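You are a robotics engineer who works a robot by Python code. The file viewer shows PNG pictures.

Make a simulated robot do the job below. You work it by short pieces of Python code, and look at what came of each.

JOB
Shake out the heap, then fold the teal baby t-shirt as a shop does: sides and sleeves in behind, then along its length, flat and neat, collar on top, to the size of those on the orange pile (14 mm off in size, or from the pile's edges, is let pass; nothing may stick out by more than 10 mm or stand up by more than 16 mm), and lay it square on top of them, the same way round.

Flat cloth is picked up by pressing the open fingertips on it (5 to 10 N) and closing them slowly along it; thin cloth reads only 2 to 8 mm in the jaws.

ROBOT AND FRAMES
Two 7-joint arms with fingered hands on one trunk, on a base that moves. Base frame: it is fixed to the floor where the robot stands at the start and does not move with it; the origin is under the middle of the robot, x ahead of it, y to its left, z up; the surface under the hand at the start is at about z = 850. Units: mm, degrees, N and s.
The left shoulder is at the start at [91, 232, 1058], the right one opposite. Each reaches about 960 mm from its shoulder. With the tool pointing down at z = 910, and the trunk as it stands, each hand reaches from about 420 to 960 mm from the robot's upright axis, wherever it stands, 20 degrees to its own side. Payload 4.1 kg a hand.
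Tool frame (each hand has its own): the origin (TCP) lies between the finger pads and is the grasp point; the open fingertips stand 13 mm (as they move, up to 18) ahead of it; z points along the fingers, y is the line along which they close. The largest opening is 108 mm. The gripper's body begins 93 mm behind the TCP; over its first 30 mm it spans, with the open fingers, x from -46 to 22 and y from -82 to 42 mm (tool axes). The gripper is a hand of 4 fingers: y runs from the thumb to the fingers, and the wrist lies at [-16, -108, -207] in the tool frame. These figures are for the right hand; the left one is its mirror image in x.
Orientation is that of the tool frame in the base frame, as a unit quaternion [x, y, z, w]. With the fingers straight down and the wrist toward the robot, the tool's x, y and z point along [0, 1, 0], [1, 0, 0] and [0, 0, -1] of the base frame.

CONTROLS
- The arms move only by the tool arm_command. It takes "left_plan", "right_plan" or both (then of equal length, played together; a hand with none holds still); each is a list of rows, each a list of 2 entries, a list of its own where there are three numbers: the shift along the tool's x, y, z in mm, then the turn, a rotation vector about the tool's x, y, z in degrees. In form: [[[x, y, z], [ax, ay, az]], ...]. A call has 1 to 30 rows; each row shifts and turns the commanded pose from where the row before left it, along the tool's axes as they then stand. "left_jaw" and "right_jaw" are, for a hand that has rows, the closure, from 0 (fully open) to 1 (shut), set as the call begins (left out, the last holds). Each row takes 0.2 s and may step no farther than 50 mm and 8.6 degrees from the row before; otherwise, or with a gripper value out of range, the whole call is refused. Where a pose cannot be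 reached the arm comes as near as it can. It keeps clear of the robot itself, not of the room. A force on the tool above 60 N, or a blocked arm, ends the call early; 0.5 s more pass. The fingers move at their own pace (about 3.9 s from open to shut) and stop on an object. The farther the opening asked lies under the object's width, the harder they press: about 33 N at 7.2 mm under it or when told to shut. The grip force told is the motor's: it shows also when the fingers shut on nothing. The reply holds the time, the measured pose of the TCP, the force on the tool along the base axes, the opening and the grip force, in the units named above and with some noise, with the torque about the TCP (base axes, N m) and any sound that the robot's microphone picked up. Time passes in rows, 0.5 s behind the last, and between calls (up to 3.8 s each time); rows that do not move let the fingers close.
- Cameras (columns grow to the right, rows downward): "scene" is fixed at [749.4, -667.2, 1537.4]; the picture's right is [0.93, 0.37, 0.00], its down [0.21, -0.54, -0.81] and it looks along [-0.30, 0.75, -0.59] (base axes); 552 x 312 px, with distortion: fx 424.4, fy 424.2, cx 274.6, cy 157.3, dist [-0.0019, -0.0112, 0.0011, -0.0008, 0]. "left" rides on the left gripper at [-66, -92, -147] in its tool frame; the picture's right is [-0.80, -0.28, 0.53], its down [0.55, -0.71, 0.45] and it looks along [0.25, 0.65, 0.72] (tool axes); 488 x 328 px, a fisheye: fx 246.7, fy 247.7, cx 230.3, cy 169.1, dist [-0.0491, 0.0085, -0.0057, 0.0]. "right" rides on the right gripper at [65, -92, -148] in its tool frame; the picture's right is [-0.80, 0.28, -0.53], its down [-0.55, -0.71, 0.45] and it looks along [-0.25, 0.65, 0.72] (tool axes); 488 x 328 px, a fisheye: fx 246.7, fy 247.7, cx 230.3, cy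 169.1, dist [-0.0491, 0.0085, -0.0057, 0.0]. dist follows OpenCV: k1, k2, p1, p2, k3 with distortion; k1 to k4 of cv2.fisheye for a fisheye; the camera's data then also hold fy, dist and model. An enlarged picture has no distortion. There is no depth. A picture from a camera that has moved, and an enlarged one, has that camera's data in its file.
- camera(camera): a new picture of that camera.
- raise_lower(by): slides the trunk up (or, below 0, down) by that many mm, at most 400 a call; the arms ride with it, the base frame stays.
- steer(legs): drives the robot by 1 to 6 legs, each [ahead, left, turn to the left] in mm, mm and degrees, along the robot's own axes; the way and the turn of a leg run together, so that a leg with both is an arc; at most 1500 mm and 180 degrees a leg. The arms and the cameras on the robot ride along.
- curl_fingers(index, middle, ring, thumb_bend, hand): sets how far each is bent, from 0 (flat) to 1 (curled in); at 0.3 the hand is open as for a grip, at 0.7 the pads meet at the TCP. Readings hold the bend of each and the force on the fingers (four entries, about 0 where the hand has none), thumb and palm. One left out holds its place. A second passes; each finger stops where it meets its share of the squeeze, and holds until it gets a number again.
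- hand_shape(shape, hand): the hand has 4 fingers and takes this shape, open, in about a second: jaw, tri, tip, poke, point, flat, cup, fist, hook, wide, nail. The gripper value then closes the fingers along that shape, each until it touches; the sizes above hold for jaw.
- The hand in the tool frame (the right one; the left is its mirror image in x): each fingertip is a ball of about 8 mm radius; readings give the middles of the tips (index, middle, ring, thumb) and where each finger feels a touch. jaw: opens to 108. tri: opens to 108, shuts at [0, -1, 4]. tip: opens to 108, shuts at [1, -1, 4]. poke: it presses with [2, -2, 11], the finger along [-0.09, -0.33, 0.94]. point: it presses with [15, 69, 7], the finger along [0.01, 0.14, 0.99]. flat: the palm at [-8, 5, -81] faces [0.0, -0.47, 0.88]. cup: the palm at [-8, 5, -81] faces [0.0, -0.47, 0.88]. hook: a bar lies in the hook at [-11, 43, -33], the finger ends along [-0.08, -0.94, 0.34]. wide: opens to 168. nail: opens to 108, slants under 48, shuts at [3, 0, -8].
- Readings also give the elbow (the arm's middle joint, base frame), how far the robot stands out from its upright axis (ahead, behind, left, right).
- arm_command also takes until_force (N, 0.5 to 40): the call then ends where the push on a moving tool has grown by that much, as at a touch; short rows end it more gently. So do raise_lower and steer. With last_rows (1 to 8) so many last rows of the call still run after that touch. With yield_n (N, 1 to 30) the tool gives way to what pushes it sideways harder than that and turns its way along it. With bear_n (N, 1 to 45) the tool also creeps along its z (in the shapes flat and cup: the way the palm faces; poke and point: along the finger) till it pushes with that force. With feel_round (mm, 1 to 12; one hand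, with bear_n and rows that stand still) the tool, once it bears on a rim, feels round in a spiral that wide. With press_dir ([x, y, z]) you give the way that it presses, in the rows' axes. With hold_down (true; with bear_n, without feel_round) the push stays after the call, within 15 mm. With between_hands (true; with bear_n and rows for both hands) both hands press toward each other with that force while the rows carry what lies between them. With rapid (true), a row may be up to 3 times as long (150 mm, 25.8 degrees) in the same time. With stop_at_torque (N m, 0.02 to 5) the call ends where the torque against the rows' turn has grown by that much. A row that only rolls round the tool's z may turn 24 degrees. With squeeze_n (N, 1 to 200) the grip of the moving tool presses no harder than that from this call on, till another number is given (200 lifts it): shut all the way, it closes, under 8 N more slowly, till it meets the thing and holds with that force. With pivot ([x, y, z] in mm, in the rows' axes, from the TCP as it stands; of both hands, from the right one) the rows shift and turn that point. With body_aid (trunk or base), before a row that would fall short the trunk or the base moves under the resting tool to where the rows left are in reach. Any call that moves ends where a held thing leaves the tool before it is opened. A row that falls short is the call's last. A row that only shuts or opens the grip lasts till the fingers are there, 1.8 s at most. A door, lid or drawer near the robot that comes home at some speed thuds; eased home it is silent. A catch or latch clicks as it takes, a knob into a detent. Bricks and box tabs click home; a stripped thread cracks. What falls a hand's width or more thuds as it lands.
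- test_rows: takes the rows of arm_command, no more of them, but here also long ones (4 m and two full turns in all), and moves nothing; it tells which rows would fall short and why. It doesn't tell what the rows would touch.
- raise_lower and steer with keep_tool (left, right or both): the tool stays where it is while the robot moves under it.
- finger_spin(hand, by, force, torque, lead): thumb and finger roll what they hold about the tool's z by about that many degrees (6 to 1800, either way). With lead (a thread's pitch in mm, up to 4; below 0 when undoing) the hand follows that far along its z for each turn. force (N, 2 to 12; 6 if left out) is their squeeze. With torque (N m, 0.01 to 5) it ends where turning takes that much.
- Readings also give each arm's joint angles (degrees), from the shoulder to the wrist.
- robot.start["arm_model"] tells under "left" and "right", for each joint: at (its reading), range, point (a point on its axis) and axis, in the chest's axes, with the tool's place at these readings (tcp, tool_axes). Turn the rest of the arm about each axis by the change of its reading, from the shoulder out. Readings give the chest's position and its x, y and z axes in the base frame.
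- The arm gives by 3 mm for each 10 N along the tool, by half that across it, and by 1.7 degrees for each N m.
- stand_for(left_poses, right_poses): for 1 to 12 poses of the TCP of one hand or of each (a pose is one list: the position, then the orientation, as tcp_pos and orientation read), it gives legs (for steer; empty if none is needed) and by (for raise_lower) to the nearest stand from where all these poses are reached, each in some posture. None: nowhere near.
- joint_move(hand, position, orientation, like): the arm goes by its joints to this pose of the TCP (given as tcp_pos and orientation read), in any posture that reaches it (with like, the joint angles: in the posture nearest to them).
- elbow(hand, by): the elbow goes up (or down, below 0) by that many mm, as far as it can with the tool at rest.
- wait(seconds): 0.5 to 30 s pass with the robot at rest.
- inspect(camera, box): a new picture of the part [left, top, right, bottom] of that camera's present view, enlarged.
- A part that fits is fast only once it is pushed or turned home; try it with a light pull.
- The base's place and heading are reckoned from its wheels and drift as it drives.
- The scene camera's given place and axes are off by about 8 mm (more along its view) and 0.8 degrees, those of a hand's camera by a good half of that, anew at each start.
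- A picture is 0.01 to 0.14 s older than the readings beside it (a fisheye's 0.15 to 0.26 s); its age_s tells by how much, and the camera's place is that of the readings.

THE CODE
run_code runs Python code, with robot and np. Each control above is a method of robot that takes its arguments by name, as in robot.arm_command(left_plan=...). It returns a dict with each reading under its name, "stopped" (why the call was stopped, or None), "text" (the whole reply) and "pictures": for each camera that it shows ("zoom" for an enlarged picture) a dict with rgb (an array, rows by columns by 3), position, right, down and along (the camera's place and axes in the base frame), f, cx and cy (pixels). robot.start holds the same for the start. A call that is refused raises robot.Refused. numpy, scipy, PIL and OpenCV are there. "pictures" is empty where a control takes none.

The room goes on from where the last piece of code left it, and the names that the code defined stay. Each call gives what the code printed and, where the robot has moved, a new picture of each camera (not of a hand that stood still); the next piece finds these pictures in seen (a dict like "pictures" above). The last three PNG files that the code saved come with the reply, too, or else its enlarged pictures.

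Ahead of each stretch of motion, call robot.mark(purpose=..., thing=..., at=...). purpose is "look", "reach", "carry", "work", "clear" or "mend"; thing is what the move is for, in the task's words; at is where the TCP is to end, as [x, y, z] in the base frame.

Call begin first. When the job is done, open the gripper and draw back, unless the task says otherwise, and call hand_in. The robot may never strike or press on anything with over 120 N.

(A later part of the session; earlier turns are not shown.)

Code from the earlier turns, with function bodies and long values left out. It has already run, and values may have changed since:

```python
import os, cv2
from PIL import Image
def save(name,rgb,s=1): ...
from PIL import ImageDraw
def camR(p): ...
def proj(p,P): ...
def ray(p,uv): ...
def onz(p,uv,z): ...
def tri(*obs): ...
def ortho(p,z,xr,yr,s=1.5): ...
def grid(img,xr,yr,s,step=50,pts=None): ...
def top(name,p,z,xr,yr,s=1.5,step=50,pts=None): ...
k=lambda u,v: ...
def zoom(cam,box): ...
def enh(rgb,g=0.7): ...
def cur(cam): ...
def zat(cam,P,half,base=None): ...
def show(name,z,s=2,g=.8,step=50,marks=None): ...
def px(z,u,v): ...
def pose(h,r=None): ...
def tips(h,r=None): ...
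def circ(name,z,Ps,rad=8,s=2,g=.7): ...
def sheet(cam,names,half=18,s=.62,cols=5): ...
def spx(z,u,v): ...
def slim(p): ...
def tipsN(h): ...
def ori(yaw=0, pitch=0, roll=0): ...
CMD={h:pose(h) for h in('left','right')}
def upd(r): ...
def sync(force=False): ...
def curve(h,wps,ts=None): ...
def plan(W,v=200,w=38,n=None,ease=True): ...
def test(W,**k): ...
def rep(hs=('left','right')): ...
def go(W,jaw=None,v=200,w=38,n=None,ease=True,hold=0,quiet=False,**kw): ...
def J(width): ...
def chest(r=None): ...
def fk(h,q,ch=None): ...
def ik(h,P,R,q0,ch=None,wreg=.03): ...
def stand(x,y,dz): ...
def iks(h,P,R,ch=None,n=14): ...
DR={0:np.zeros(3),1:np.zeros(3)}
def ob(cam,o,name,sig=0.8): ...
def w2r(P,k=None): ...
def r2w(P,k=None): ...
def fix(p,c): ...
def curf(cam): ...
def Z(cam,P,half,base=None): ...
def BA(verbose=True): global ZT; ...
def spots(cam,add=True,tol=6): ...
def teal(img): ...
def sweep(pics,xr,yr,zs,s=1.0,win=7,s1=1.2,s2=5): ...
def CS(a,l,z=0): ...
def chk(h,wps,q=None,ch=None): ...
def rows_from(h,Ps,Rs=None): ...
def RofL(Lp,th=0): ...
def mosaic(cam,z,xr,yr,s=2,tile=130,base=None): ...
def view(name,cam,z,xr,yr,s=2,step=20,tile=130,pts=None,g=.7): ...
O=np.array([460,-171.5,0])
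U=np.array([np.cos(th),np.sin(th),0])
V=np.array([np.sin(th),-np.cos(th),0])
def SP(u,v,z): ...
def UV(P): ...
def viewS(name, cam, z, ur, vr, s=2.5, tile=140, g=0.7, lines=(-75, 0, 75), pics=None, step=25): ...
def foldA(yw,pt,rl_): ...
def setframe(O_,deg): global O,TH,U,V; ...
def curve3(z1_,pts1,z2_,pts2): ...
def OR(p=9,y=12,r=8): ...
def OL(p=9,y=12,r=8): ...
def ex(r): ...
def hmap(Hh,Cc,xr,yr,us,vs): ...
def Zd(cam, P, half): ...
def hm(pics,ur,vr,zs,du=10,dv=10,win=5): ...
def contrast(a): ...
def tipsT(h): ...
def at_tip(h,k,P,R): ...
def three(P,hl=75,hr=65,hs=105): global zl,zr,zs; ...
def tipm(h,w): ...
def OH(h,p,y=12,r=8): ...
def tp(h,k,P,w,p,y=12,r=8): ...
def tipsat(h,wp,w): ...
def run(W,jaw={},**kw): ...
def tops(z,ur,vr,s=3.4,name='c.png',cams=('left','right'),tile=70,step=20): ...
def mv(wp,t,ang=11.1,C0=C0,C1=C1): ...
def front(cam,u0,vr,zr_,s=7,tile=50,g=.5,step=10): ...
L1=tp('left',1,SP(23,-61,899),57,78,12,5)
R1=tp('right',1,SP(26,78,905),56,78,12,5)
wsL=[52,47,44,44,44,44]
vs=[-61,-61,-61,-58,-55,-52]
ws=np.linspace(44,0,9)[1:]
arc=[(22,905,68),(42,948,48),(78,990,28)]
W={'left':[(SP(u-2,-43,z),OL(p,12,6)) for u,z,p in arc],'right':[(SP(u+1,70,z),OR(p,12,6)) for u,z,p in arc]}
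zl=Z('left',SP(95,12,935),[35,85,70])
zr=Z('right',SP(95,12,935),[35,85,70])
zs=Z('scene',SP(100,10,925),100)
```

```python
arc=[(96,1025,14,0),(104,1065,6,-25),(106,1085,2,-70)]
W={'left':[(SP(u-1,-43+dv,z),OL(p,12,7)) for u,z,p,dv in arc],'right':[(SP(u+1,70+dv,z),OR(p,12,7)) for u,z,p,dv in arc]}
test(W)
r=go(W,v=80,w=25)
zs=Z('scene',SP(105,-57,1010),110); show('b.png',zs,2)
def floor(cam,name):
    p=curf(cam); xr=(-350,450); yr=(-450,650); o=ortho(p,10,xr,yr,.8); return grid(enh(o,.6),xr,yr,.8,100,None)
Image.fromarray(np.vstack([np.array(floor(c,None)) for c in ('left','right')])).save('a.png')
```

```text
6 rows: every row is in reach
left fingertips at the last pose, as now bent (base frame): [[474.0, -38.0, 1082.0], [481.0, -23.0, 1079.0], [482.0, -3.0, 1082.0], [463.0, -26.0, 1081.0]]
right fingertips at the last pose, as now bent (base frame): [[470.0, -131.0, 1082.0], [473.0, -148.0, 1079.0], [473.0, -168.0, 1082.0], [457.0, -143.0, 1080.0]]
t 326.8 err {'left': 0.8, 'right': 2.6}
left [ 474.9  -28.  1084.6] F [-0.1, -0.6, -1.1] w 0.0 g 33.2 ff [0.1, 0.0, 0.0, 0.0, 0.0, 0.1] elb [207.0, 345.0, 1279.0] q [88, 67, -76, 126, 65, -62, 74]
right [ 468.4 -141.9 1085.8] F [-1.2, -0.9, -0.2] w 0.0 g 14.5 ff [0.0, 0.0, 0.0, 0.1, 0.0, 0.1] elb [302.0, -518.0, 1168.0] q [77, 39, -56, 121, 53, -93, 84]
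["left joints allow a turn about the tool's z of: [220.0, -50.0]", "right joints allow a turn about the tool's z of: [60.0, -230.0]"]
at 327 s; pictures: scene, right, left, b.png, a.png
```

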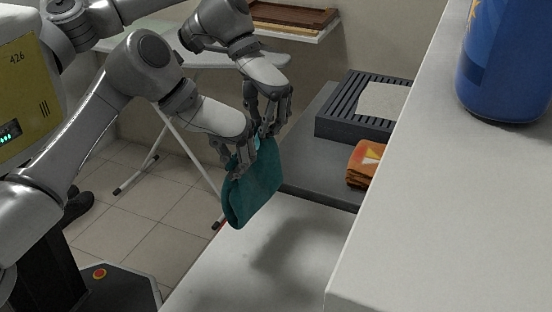

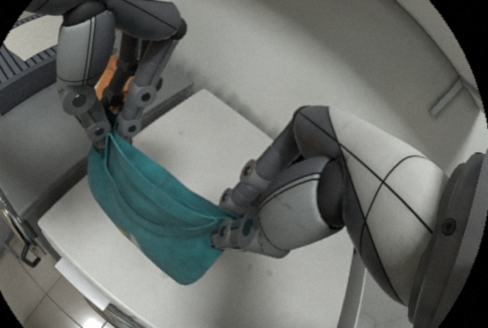

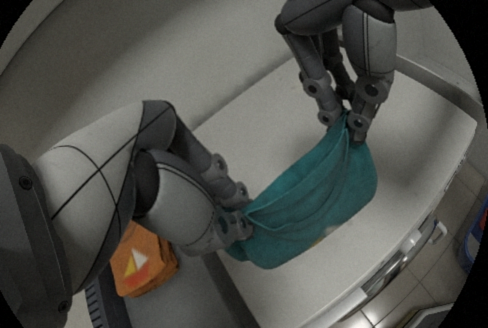

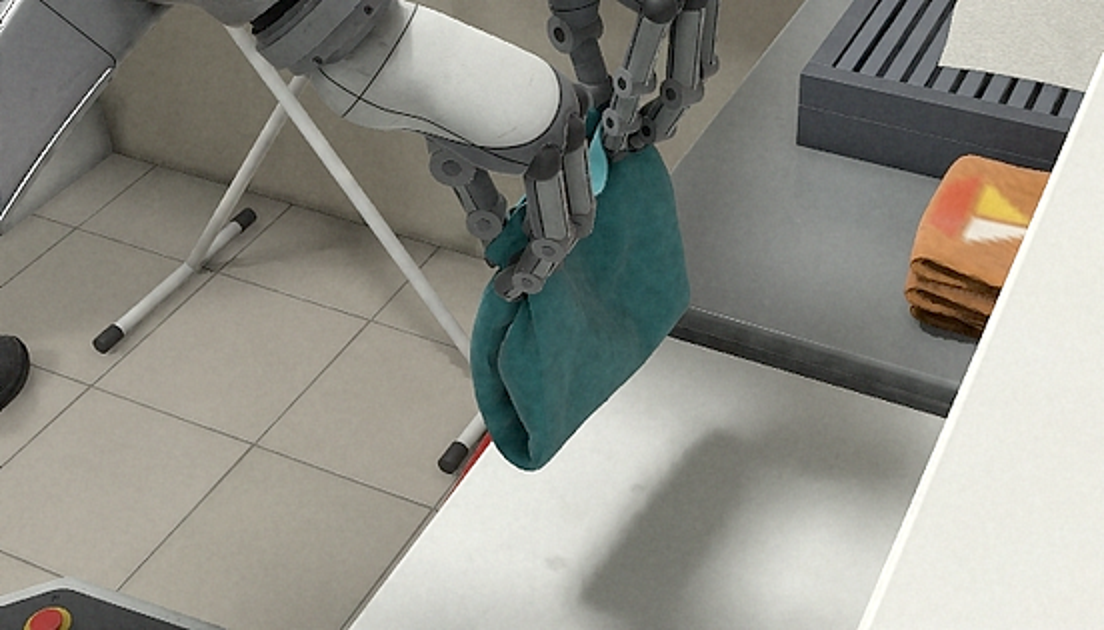

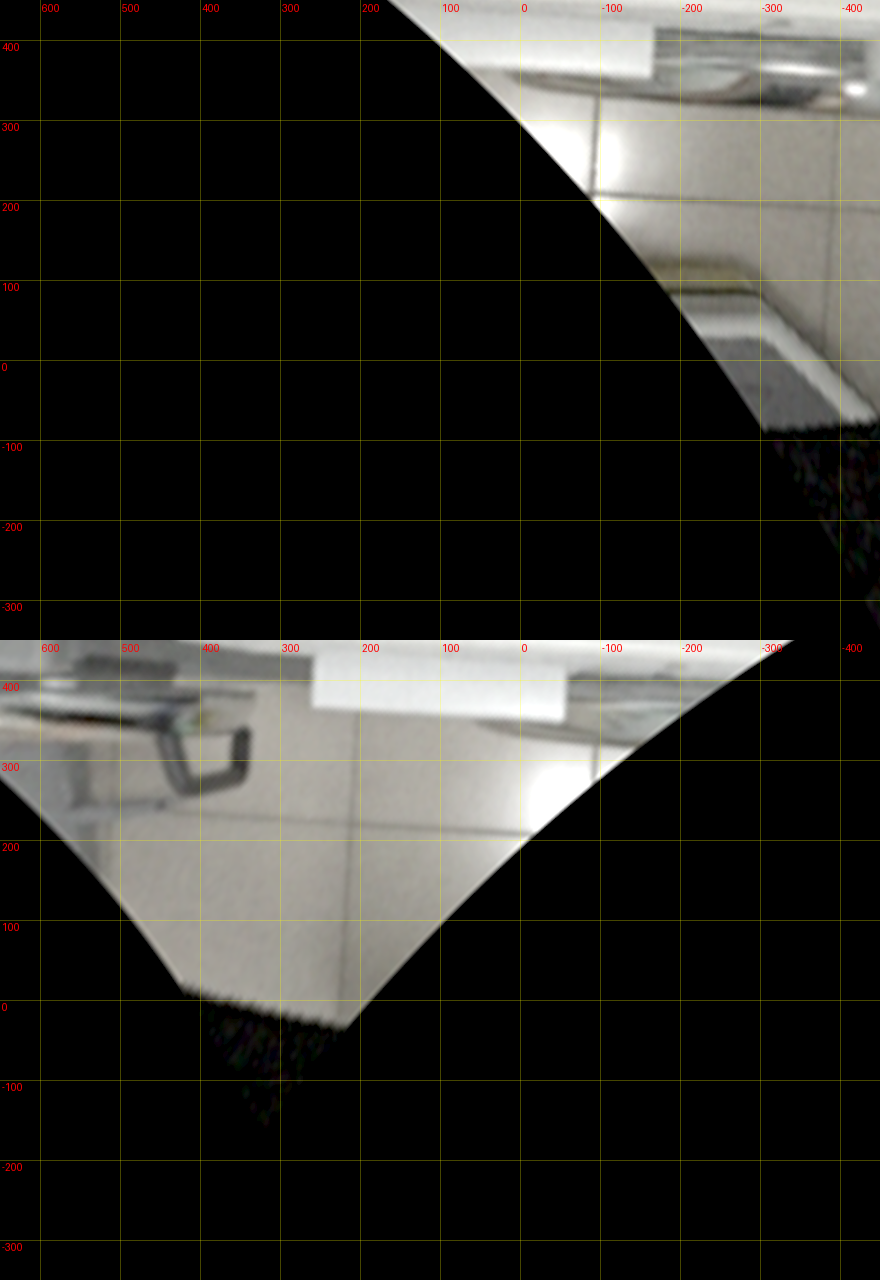

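```python
for bx,by in ((10,60),):
    ch=stand(bx,by,150)
    for h,sg in (('right',1),('left',-1)):
        y=207-sg*57
        wps=[((630,y-20,1085),ori(-3.5+sg*12,2,sg*7)),((625,y,1050),ori(-3.5+sg*12,0,sg*7)),((700,y,1010),ori(-3.5+sg*12,-12,sg*7)),((748,y-3,935),ori(-3.5+sg*12,-25,sg*7)),((800,y-6,945),ori(-3.5+sg*12,-15,sg*7)),((640,y,945),ori(-3.5+sg*12,0,sg*7))]
        chk(h,wps,ch=ch)
b=[l for l in r['text'].split('\n') if l.startswith(('robot x','stands'))]; print(b)
```

```text
right [ 630  130 1085] [ 86  35 -67 114  55 -86  90] e 0.0 mg 29 elb [ 473. -260. 1219.]
   right [ 625  150 1050] [ 88  33 -74 112  56 -81  94] e 0.0 mg 32 elb [ 476. -245. 1226.]
   right [ 700  150 1010] [ 89  27 -74  87  70 -74  74] e 0.0 mg 41 elb [ 482. -205. 1214.]
   right [748 147 935] [ 87  13 -73  52  83 -74  49] e 0.1 mg 36 elb [ 479. -118. 1176.]
   right [800 144 945] [ 88  11 -75  47  78 -66  48] e 0.0 mg 34 elb [ 478. -109. 1179.]
   right [640 150 945] [ 76  28 -76 107  42 -79  91] e 0.0 mg 36 elb [ 471. -241. 1130.]
   left [ 630  244 1085] [ 85  75 -76 126  68 -58  67] e 0.0 mg 18 elb [ 328.  592. 1282.]
   left [ 625  264 1050] [ 81  77 -77 127  67 -56  65] e 0.0 mg 17 elb [ 319.  602. 1267.]
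   left [ 700  264 1010] [ 82  63 -77 102  84 -61  46] e 0.0 mg 42 elb [ 388.  544. 1246.]
   left [748 261 935] [ 81  46 -78  74  93 -70  29] e 0.0 mg 45 elb [ 445.  462. 1201.]
   left [800 258 945] [ 80  45 -76  70  88 -62  27] e 0.0 mg 53 elb [ 449.  453. 1196.]
   left [640 264 945] [ 59  68 -65 122  52 -58  62] e 0.1 mg 22 elb [ 331.  599. 1155.]
['robot x, y, heading: [-151.6, -153.5, 0.5]', 'stands out: [680.0, 290.0, 570.0, 440.0]']
at 327 s; pictures: none, as the robot has not moved
```

```python
for z in (920,930,940,950): print(z,UV(onz(*px(zs,532,468),z)),UV(onz(*px(zs,688,305),z)))
spots('left',add=True); spots('right',add=True)
```

```text
920 (96.3, -5.5, 920.0) (119.9, -174.0, 920.0)
930 (101.5, 2.8, 930.0) (124.7, -163.0, 930.0)
940 (106.7, 11.0, 940.0) (129.5, -152.1, 940.0)
950 (111.9, 19.3, 950.0) (134.3, -141.1, 950.0)
left [('spotE', [-0.4, -0.6])]
right [('spotA', [-2.2, -0.1]), ('spotC', [-1.2, -0.0])]
at 327 s; pictures: 1898_zoom.png, 1899_zoom.png, 1900_zoom.png
```

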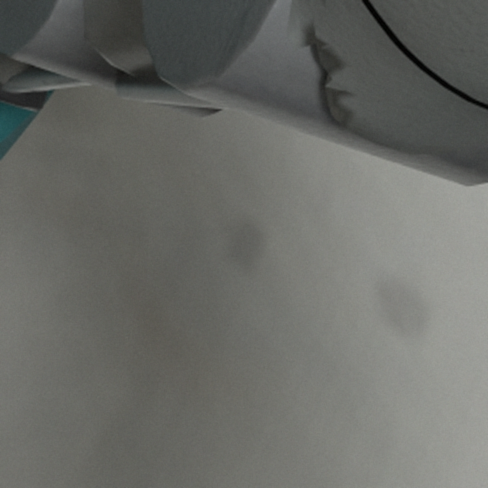

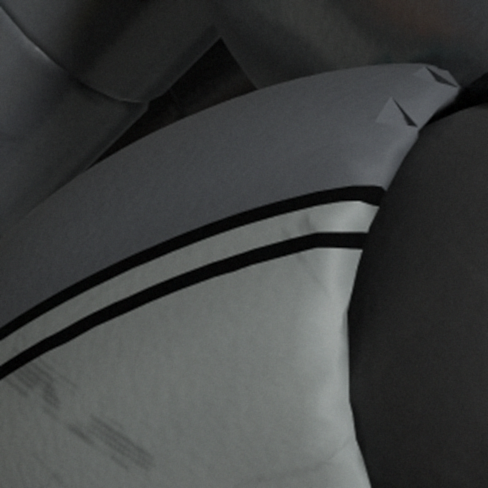

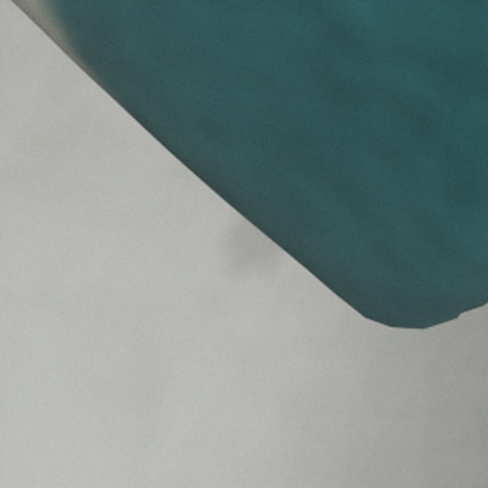

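```python
robot.mark(purpose='carry',thing='teal baby t-shirt',at=[615,72,1085])
r=upd(robot.steer(legs=[[148,212,-0.5]]))
print(r['stopped']); rep(); ex(r); print([l for l in r['text'].split('\n') if l.startswith(('robot x','chest p'))])
STAND=3; DR[3]=DR[2].copy(); sync(True)
spots('left'); spots('right')
zs=Z('scene',[615,140,980],130); show('b.png',zs,2)
Oo=[]
for c in ('left','right'):
    view('v1.png',c,908,(570,830),(90,340),s=2.8,tile=90); Oo.append(np.array(Image.open('v1.png')))
os.remove('v1.png'); Image.fromarray(np.hstack(Oo)).save('a.png')
```

```text
None
left [ 629.5  175.3 1085.2] F [1.1, -1.4, -1.0] w 0.0 g 32.5 ff [0.0, 0.1, 0.0, 0.0, 0.1, 0.0] elb [369.0, 553.0, 1280.0] q [88, 67, -76, 126, 66, -62, 74]
right [ 621.2   61.4 1086.2] F [-0.4, -0.9, 0.4] w 0.0 g 15.1 ff [0.0, 0.1, 0.0, 0.0, 0.0, 0.0] elb [449.0, -311.0, 1168.0] q [77, 39, -56, 121, 53, -93, 84]
[]
['robot x, y, heading: [0.8, 64.9, -0.6]', 'chest position: [7.7, 62.0, 1178.2]']
left [('spotB', [-0.4, -0.1]), ('spotD', [-0.1, 1.0]), ('spotF', [0.4, 1.2])]
right [('spotE', [-0.2, 1.9])]
at 330 s; pictures: scene, right, left, b.png, a.png
```

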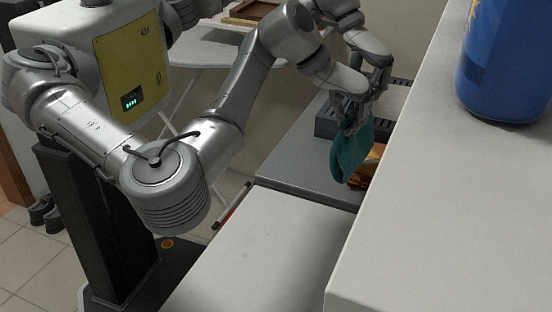

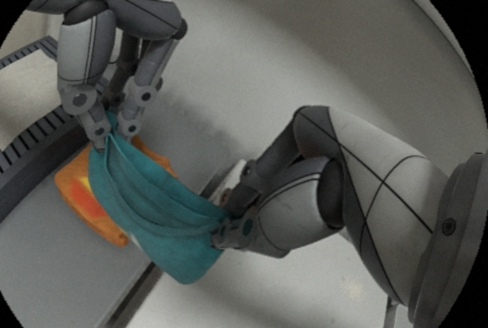

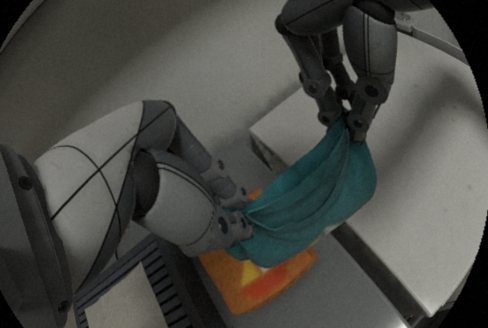

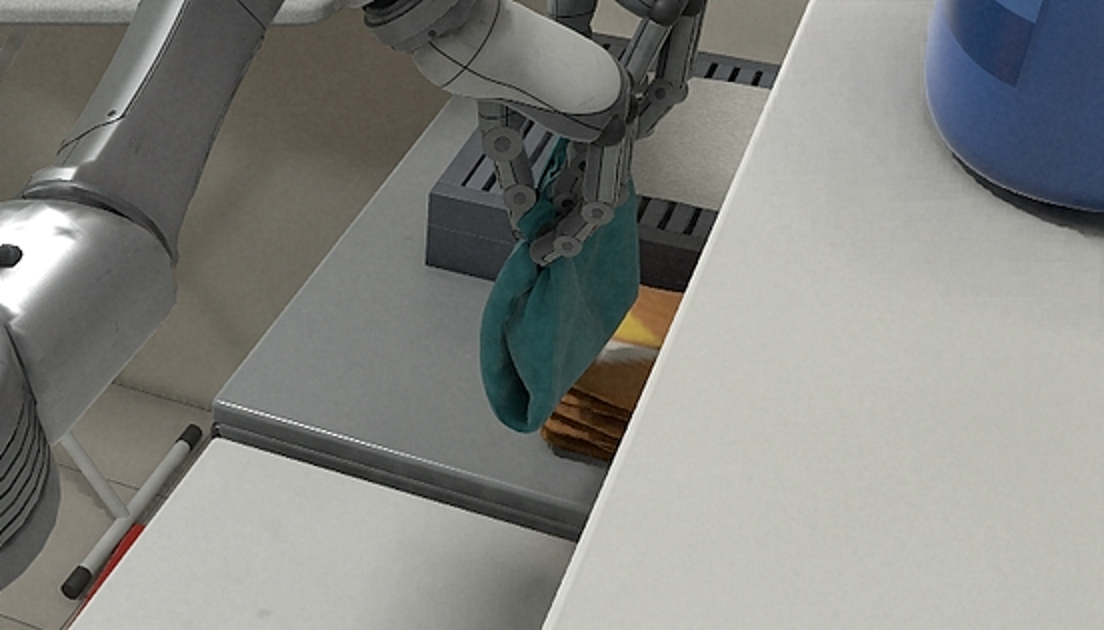

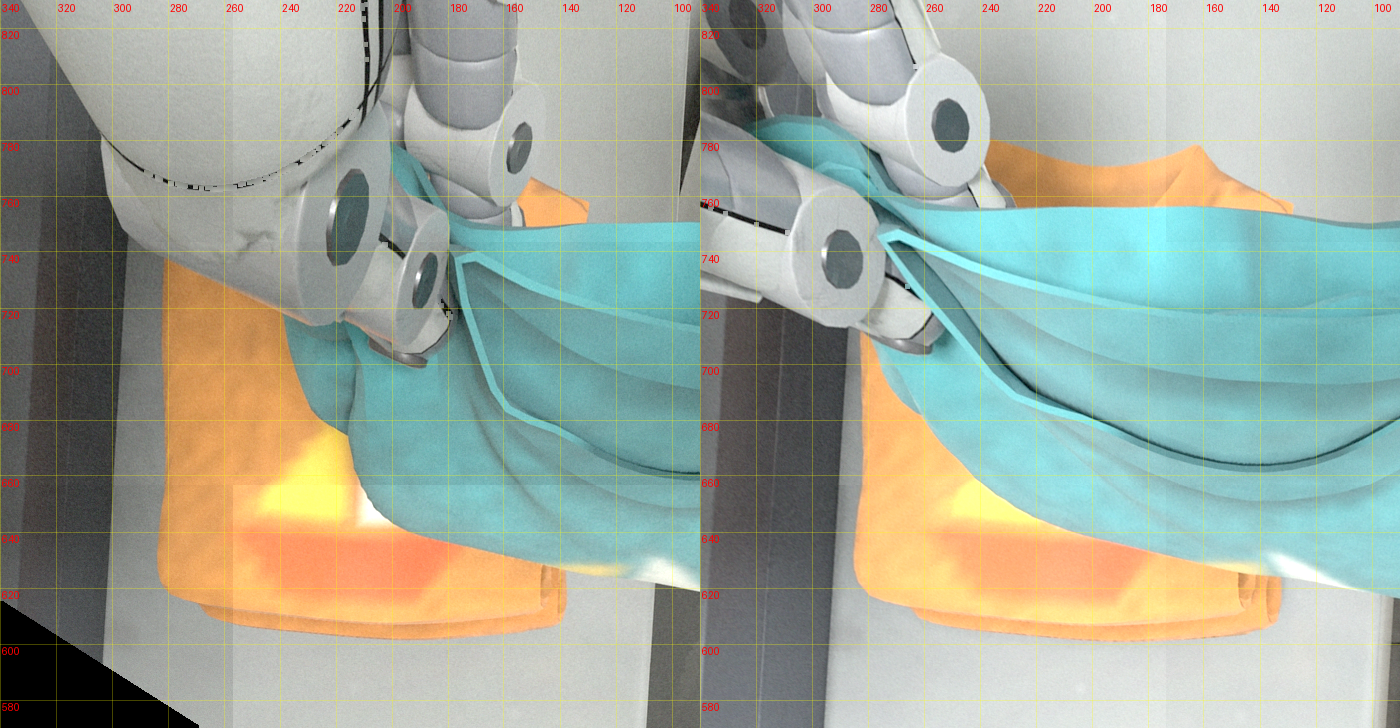

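```python
DR[3]=DR[2]+[0.1,-1.2,0]
setframe((608,212.8),-3.0); sync(True)
print(UV(CMD['left'][0]),UV(CMD['right'][0]))
arc=[(8,1083,2,35),(-3,1066,0,0)]
W={'left':[(SP(u-1,-53.5+dv,z),OL(p,12,7)) for u,z,p,dv in arc],'right':[(SP(u+1,59.5+dv,z),OR(p,12,7)) for u,z,p,dv in arc]}
robot.mark(purpose='carry',thing='teal baby t-shirt',at=SP(136,59.5,938).tolist())
r=go(W,v=70,w=25)
zs=Z('scene',SP(0,0,960),90); show('b.png',zs,2)
tops(925,(-60,200),(-110,110),s=3,name='a.png',tile=80)
for c in ('left','right'): print(c,UV(curf(c)['position']))
```

```text
(23.4, 36.3, 1085.2) (21.1, 150.5, 1086.2)
t 332.5 err {'left': 1.1, 'right': 0.4}
left [ 607.6  267.  1065.6] F [0.9, -0.4, -1.5] w 0.0 g 32.8 ff [0.1, 0.0, 0.0, 0.0, 0.0, 0.0] elb [303.0, 608.0, 1277.0] q [83, 80, -76, 130, 69, -57, 66]
right [ 603.1  153.7 1065.7] F [0.6, -0.7, -0.2] w 0.0 g 14.9 ff [0.0, 0.0, 0.0, 0.0, 0.0, 0.0] elb [470.0, -228.0, 1162.0] q [80, 27, -60, 114, 51, -95, 88]
["left joints allow a turn about the tool's z of: [220.0, -50.0]", "right joints allow a turn about the tool's z of: [60.0, -230.0]"]
left (-103.7, -31.3, 1221.7)
right (-98.8, 30.2, 1218.5)
at 333 s; pictures: scene, right, left, b.png, a.png
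```

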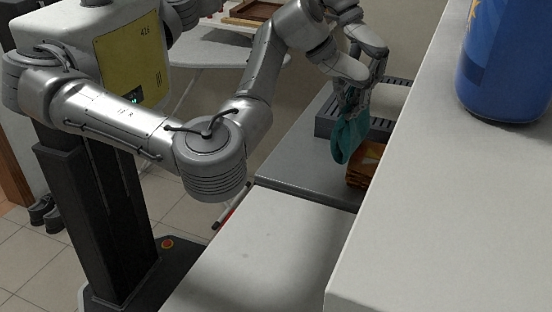

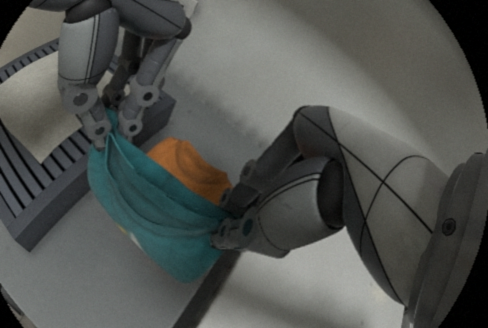

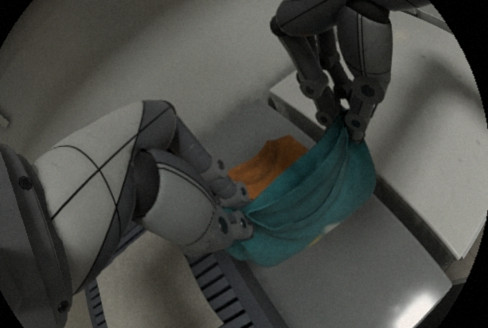

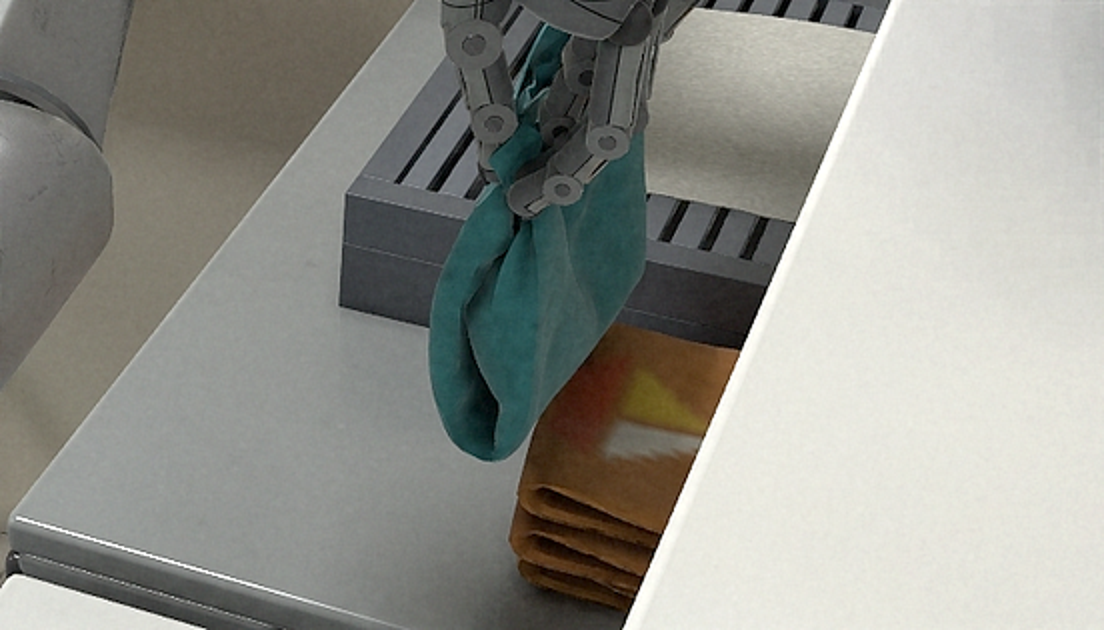

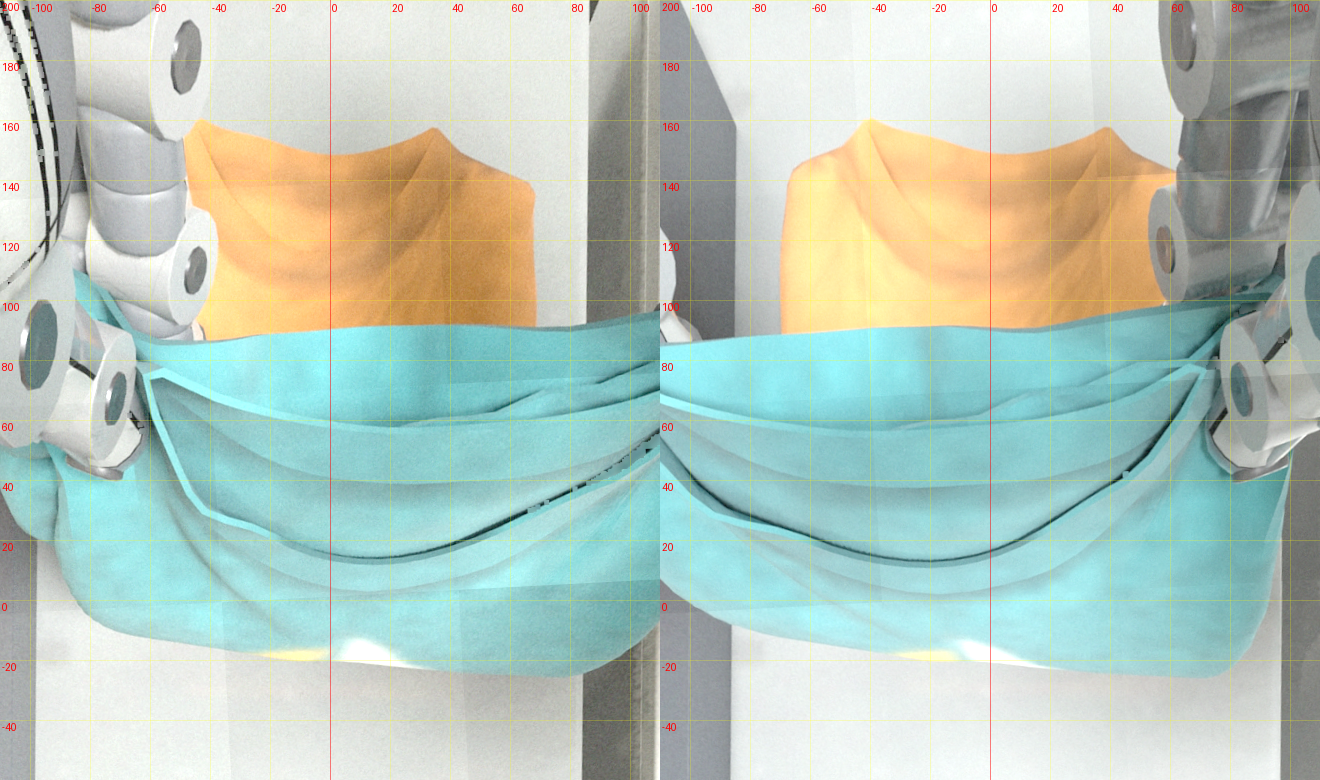

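```python
for z in (915,925,935): print(z,UV(onz(*px(zs,492,460),z)))
tops(990,(-50,60),(-110,110),s=3,name='a.png',tile=60,step=10)
def side(cam,v0,ur,zr_,s=4,g=.6,step=10):
    us=np.arange(ur[0],ur[1],1/s); zs_=np.arange(zr_[1],zr_[0],-1/s); Zz,Uu=np.meshgrid(zs_,us,indexing='ij')
    P=O+Uu[...,None]*U+v0*V+Zz[...,None]*np.array([0,0,1.]); z=Z(cam,P[P.shape[0]//2,P.shape[1]//2],[(ur[1]-ur[0])/2+5,10,(zr_[1]-zr_[0])/2+5]); uv=proj(z,P).astype(np.float32)
    im=Image.fromarray(enh(cv2.remap(z['rgb'],uv[...,0],uv[...,1],cv2.INTER_CUBIC),g)); d=ImageDraw.Draw(im,'RGBA')
    for z_ in range(int(np.ceil(zr_[0]/step))*step,zr_[1],step): y=(zr_[1]-z_)*s; d.line([(0,y),(im.width,y)],fill=(255,255,0,50)); d.text((2,y+1),str(z_),fill=(255,0,0,255))
    for u in range(int(np.ceil(ur[0]/step))*step,ur[1],step): x=(u-ur[0])*s; d.line([(x,0),(x,im.height)],fill=(255,255,0,50)); d.text((x+2,2),str(u),fill=(255,0,0,255))
    return np.array(im)
Image.fromarray(side('scene',75,(-60,80),(845,1080))).save('b.png')
```

```text
915 (-3.4, 62.9, 915.0)
925 (-0.3, 75.8, 925.0)
935 (2.7, 88.7, 935.0)
at 333 s; pictures: a.png, b.png
```

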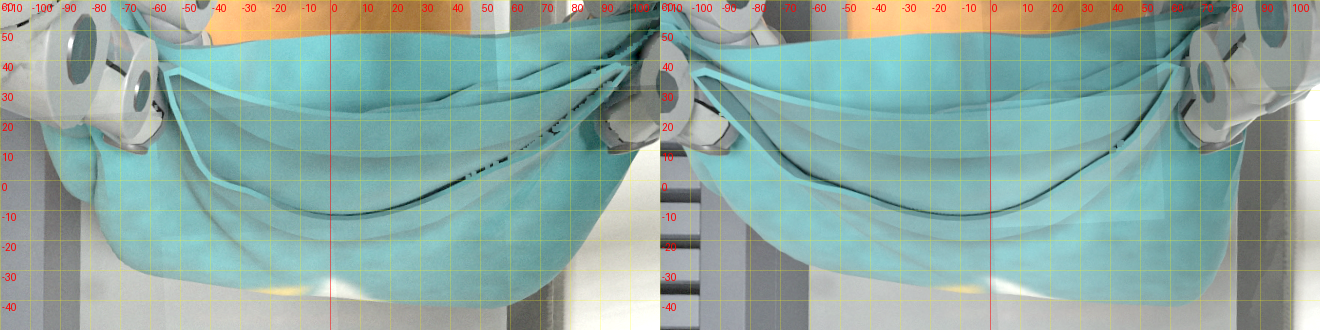

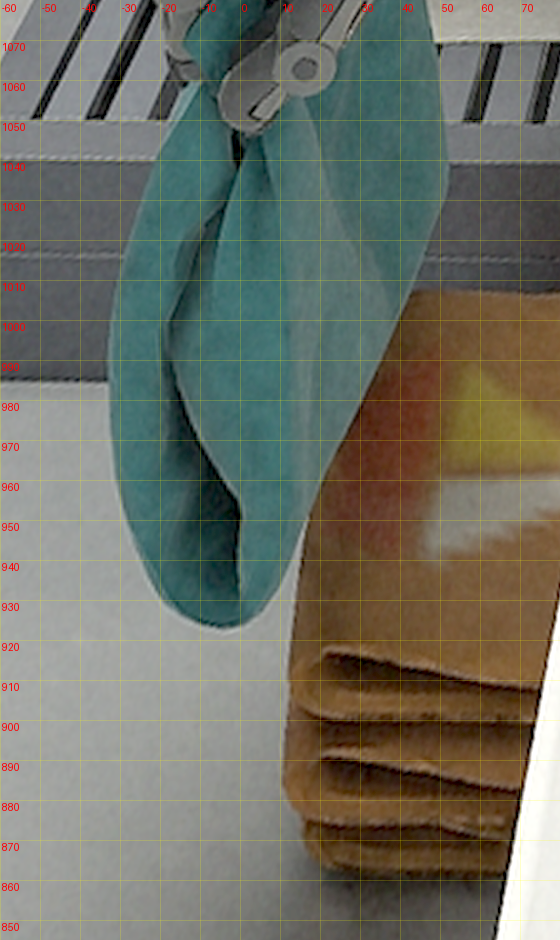

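```python
arc=[(4,1052,-1),(34,1043,-6),(70,1020,-12),(102,987,-18)]
W={'left':[(SP(u-1,-53.5,z),OL(p,12,7)) for u,z,p in arc],'right':[(SP(u+1,59.5,z),OR(p,12,7)) for u,z,p in arc]}
test(W)
r=go(W,v=70,w=25)
Image.fromarray(side('scene',75,(-40,90),(845,1010),s=5)).save('b.png')
tops(925,(-30,200),(-110,110),s=3,name='a.png',tile=80)
for c in ('left','right'): print(c,UV(curf(c)['position']))
```

```text
5 rows: every row is in reach
left fingertips at the last pose, as now bent (base frame): [[710.0, 251.0, 984.0], [716.0, 267.0, 980.0], [719.0, 286.0, 984.0], [700.0, 264.0, 987.0]]
right fingertips at the last pose, as now bent (base frame): [[709.0, 157.0, 982.0], [710.0, 141.0, 980.0], [712.0, 122.0, 983.0], [695.0, 146.0, 986.0]]
t 335.4 err {'left': 0.7, 'right': 0.6}
left [712.1 260.7 986.5] F [0.3, 0.8, 1.2] w 0.0 g 32.9 ff [0.0, 0.0, 0.0, 0.0, 0.0, 0.1] elb [406.0, 518.0, 1244.0] q [85, 59, -80, 95, 90, -64, 41]
right [708.2 148.3 986.8] F [1.1, -0.7, 0.0] w 0.0 g 15.5 ff [0.0, 0.1, 0.1, 0.1, 0.0, 0.0] elb [473.0, -176.0, 1152.0] q [82, 19, -61, 77, 66, -84, 62]
["left joints allow a turn about the tool's z of: [80.0, -30.0]", "right joints allow a turn about the tool's z of: [30.0, -80.0]"]
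left (51.4, -22.5, 1164.2)
right (55.5, 22.5, 1159.9)
at 335 s; pictures: scene, right, left, b.png, a.png
```

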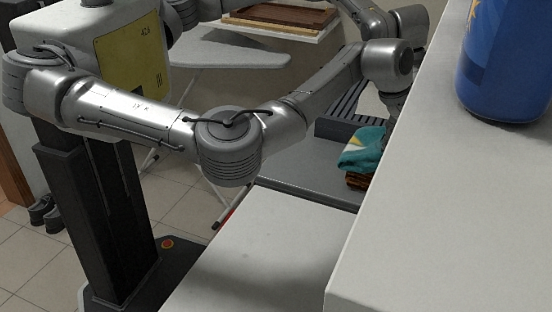

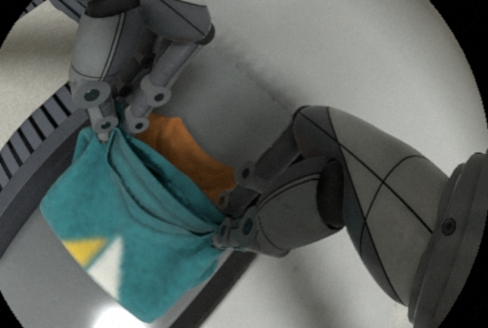

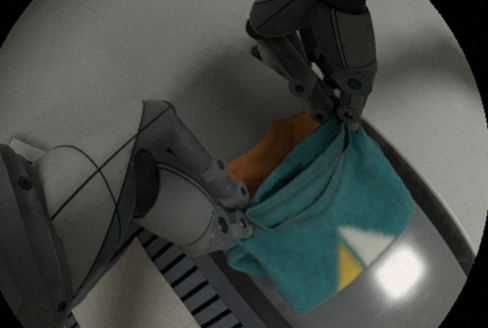

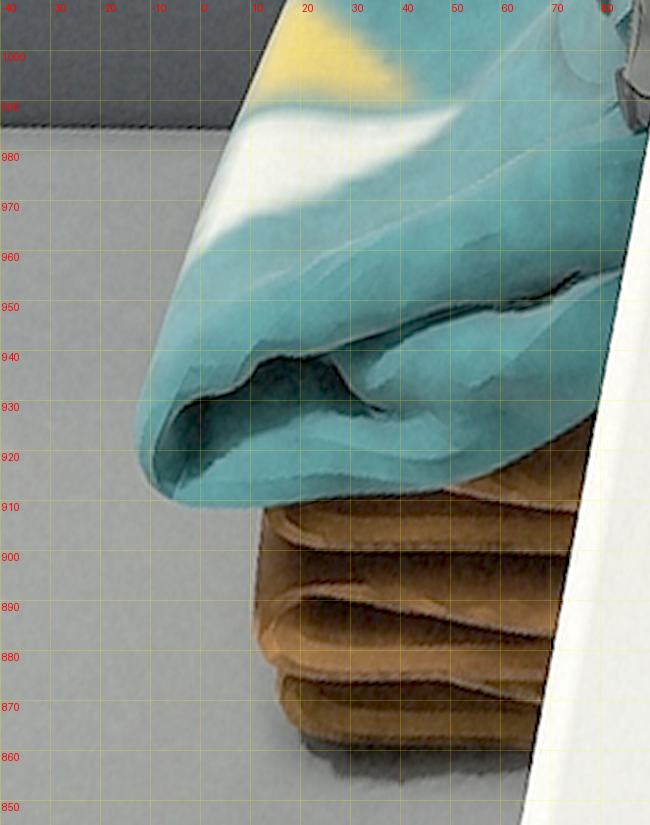

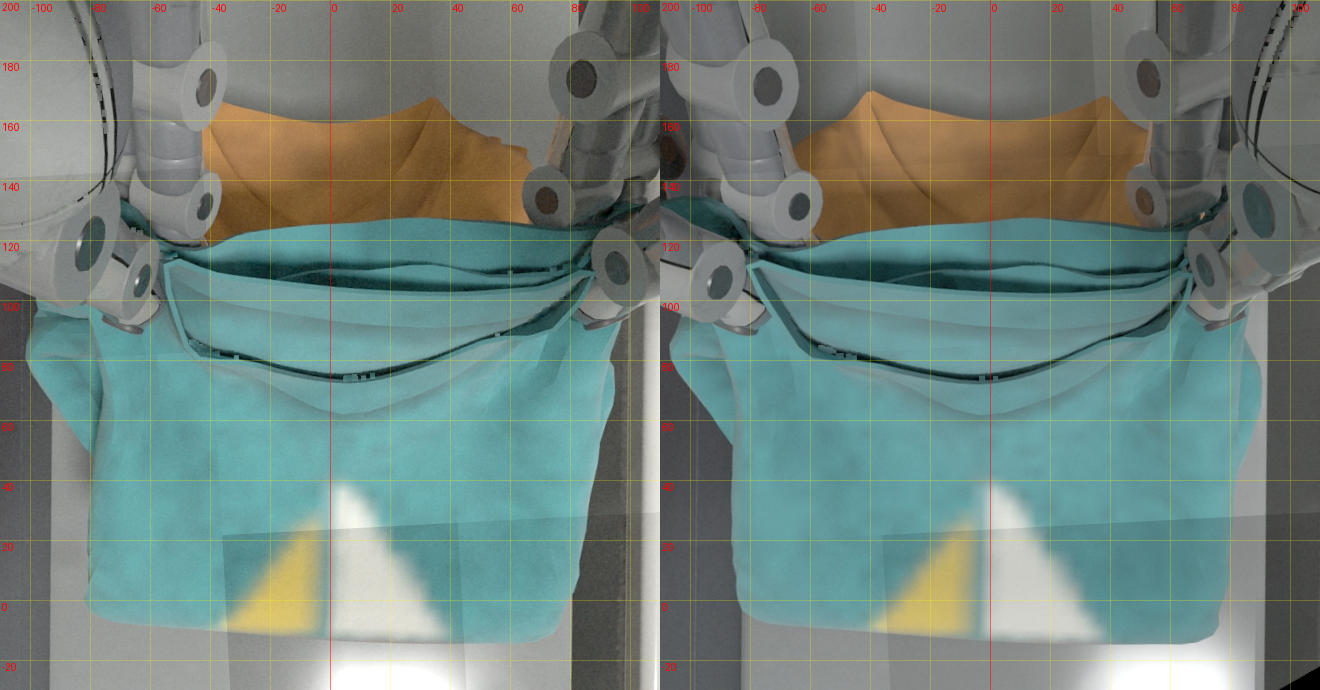

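```python
arc=[(119,963,-22),(131,942,-25)]
W={'left':[(SP(u-2.5,-53,z),OL(p,12,7)) for u,z,p in arc],'right':[(SP(u+2.5,60,z),OR(p,12,7)) for u,z,p in arc]}
r=go(W,v=50,w=25)
for h in ('left','right'): print(h,[UV(t) for t in tips(h)])
Image.fromarray(side('scene',75,(-40,90),(845,1010),s=5)).save('b.png')
tops(928,(-30,200),(-110,110),s=3,name='a.png',tile=80)
for c in ('left','right'): print(c,UV(curf(c)['position']))
```

```text
t 337.3 err {'left': 0.9, 'right': 1.1}
left [739.3 259.3 941.2] F [0.7, 0.5, 1.4] w 0.0 g 32.7 ff [0.0, 0.0, 0.0, 0.0, 0.0, 0.1] elb [437.0, 471.0, 1219.0] q [84, 50, -82, 79, 95, -68, 32]
right [739.2 146.3 941.7] F [1.9, -0.5, 1.8] w 0.0 g 14.3 ff [0.0, 0.1, 0.1, 0.0, 0.1, 0.0] elb [470.0, -126.0, 1147.0] q [83, 12, -61, 56, 71, -82, 49]
["left joints allow a turn about the tool's z of: [50.0, -20.0]", "right joints allow a turn about the tool's z of: [20.0, -40.0]"]
left [(127.1, -44.2, 937.9), (131.8, -60.0, 934.4), (134.6, -79.4, 937.8), (117.5, -55.3, 942.4)]
right [(131.8, 49.1, 938.9), (135.5, 67.0, 934.8), (140.0, 85.4, 939.1), (121.1, 62.2, 942.3)]
left (98.9, -18.3, 1122.8)
right (106.1, 19.4, 1118.4)
at 337 s; pictures: scene, right, left, b.png, a.png
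```

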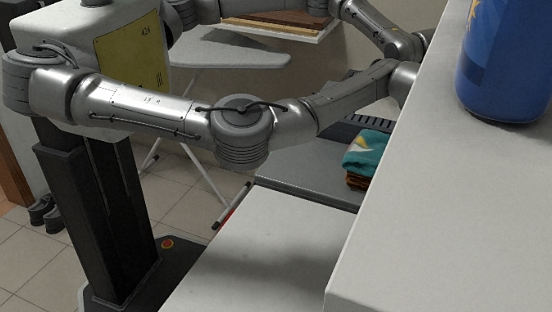

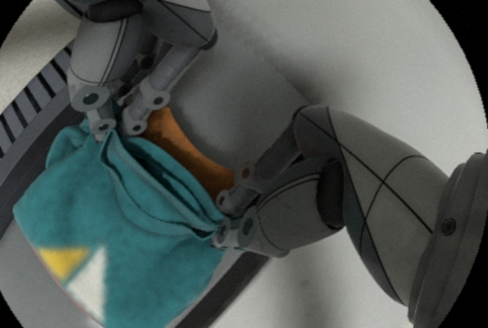

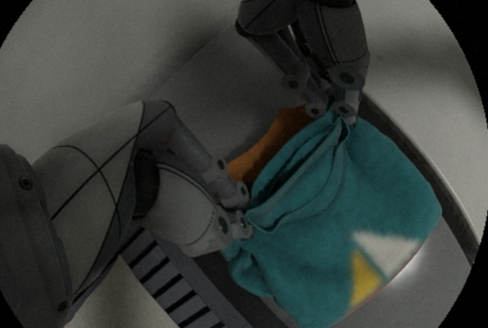

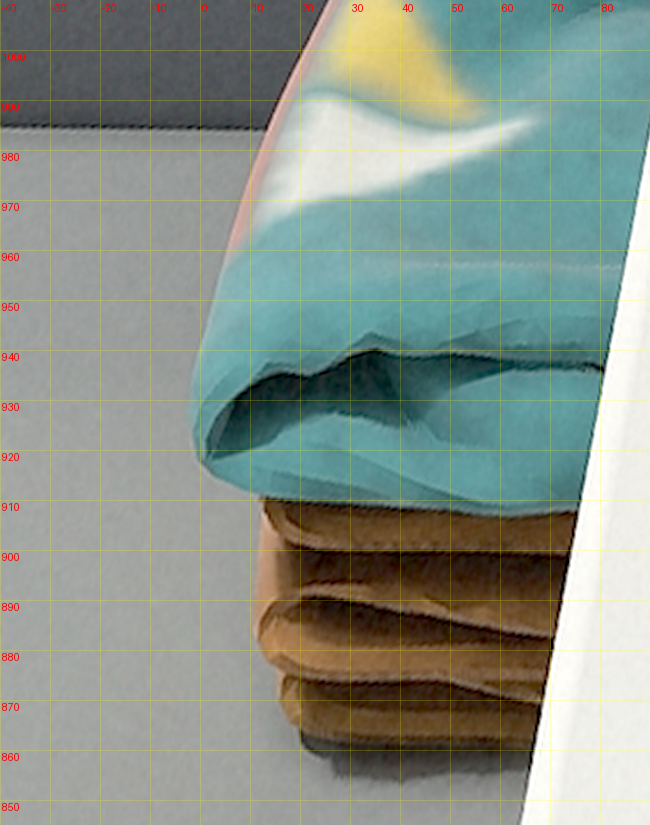

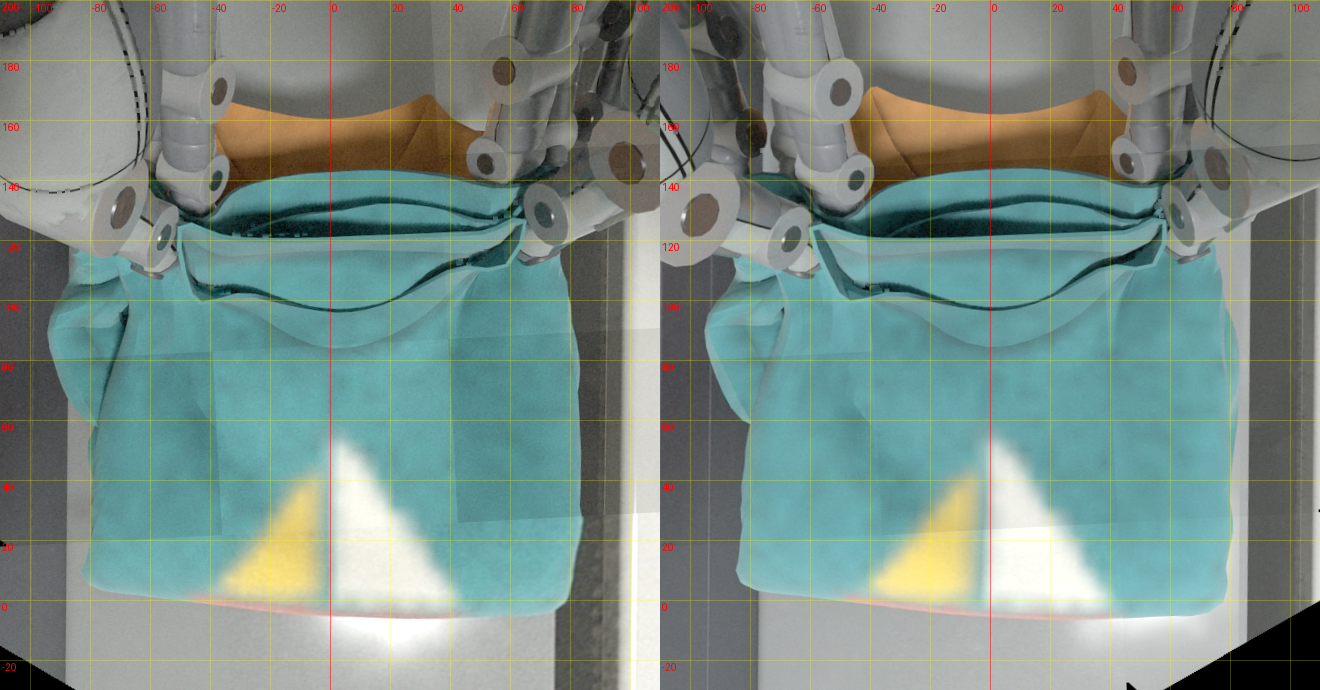

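```python
sync(True)
W={'left':[(SP(131.5,-53,937),OL(-26,12,7))],'right':[(SP(139.5,60,937),OR(-26,12,7))]}
r=go(W,n=2,quiet=True)
TL=np.array(UV(tips('left')[3])); TR=np.array(UV(tips('right')[3])); print(TL,TR)
ws=np.linspace(0,40,9)[1:]
W={'left':[tp('left',3,SP(TL[0]+2+i*.5,TL[1],TL[2]+i*.7),w_,-26+i*1.1,12,7) for i,w_ in enumerate(ws)],'right':[tp('right',3,SP(TR[0]+2+i*.5,TR[1],TR[2]+i*.7),w_,-26+i*1.1,12,7) for i,w_ in enumerate(ws)]}
print(tipsat('left',W['left'][-1],40),tipsat('right',W['right'][-1],40))
test({h:[W[h][-1]] for h in W})
robot.mark(purpose='clear',thing='teal baby t-shirt',at=W['right'][-1][0].tolist())
r=run(W,{'left':J(40),'right':J(40)})
for h in ('left','right'): print(h,[UV(t) for t in tips(h)])
Image.fromarray(side('scene',75,(-40,90),(845,1010),s=5)).save('b.png')
tops(928,(-30,210),(-110,110),s=3,name='a.png',tile=80)
for c in ('left','right'): print(c,UV(curf(c)['position']))
```

```text
["left joints allow a turn about the tool's z of: [50.0, -20.0]", "right joints allow a turn about the tool's z of: [20.0, -40.0]"]
[121.1 -54.9 939. ] [125.7  63.  937.9]
[(175.6, -30.7, 926.4), (179.6, -48.7, 924.4), (184.6, -66.6, 925.7), (126.6, -54.9, 943.9)] [(180.2, 38.8, 925.3), (184.2, 56.8, 923.3), (189.2, 74.7, 924.6), (131.2, 63.0, 942.8)]
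2 rows: every row is in reach
left fingertips at the last pose, as now bent (base frame): [[762.0, 241.0, 936.0], [768.0, 257.0, 932.0], [770.0, 276.0, 935.0], [752.0, 253.0, 939.0]]
right fingertips at the last pose, as now bent (base frame): [[760.0, 161.0, 934.0], [763.0, 142.0, 930.0], [766.0, 124.0, 934.0], [749.0, 148.0, 936.0]]
left [764.3 250.6 937.8] F [-0.9, 0.8, 0.9] w 40.5 g 0.0 ff [0.0, 0.0, 0.0, 0.1, 0.0, 0.0] elb [437.0, 472.0, 1211.0] q [82, 50, -81, 79, 90, -62, 34]
right [762.8 150.3 936.1] F [1.6, -0.8, 0.4] w 40.2 g 0.0 ff [0.1, 0.1, 0.0, 0.0, 0.1, 0.0] elb [469.0, -124.0, 1142.0] q [82, 11, -62, 56, 67, -76, 50]
[]
left [(176.1, -31.2, 927.0), (180.6, -49.0, 923.7), (185.6, -65.3, 925.3), (128.3, -54.6, 943.5)]
right [(180.4, 39.0, 924.6), (184.1, 57.6, 922.0), (189.4, 74.4, 923.2), (130.6, 62.8, 942.4)]
left (104.1, -16.5, 1116.2)
right (111.8, 17.0, 1110.0)
at 341 s; pictures: scene, right, left, b.png, a.png
```

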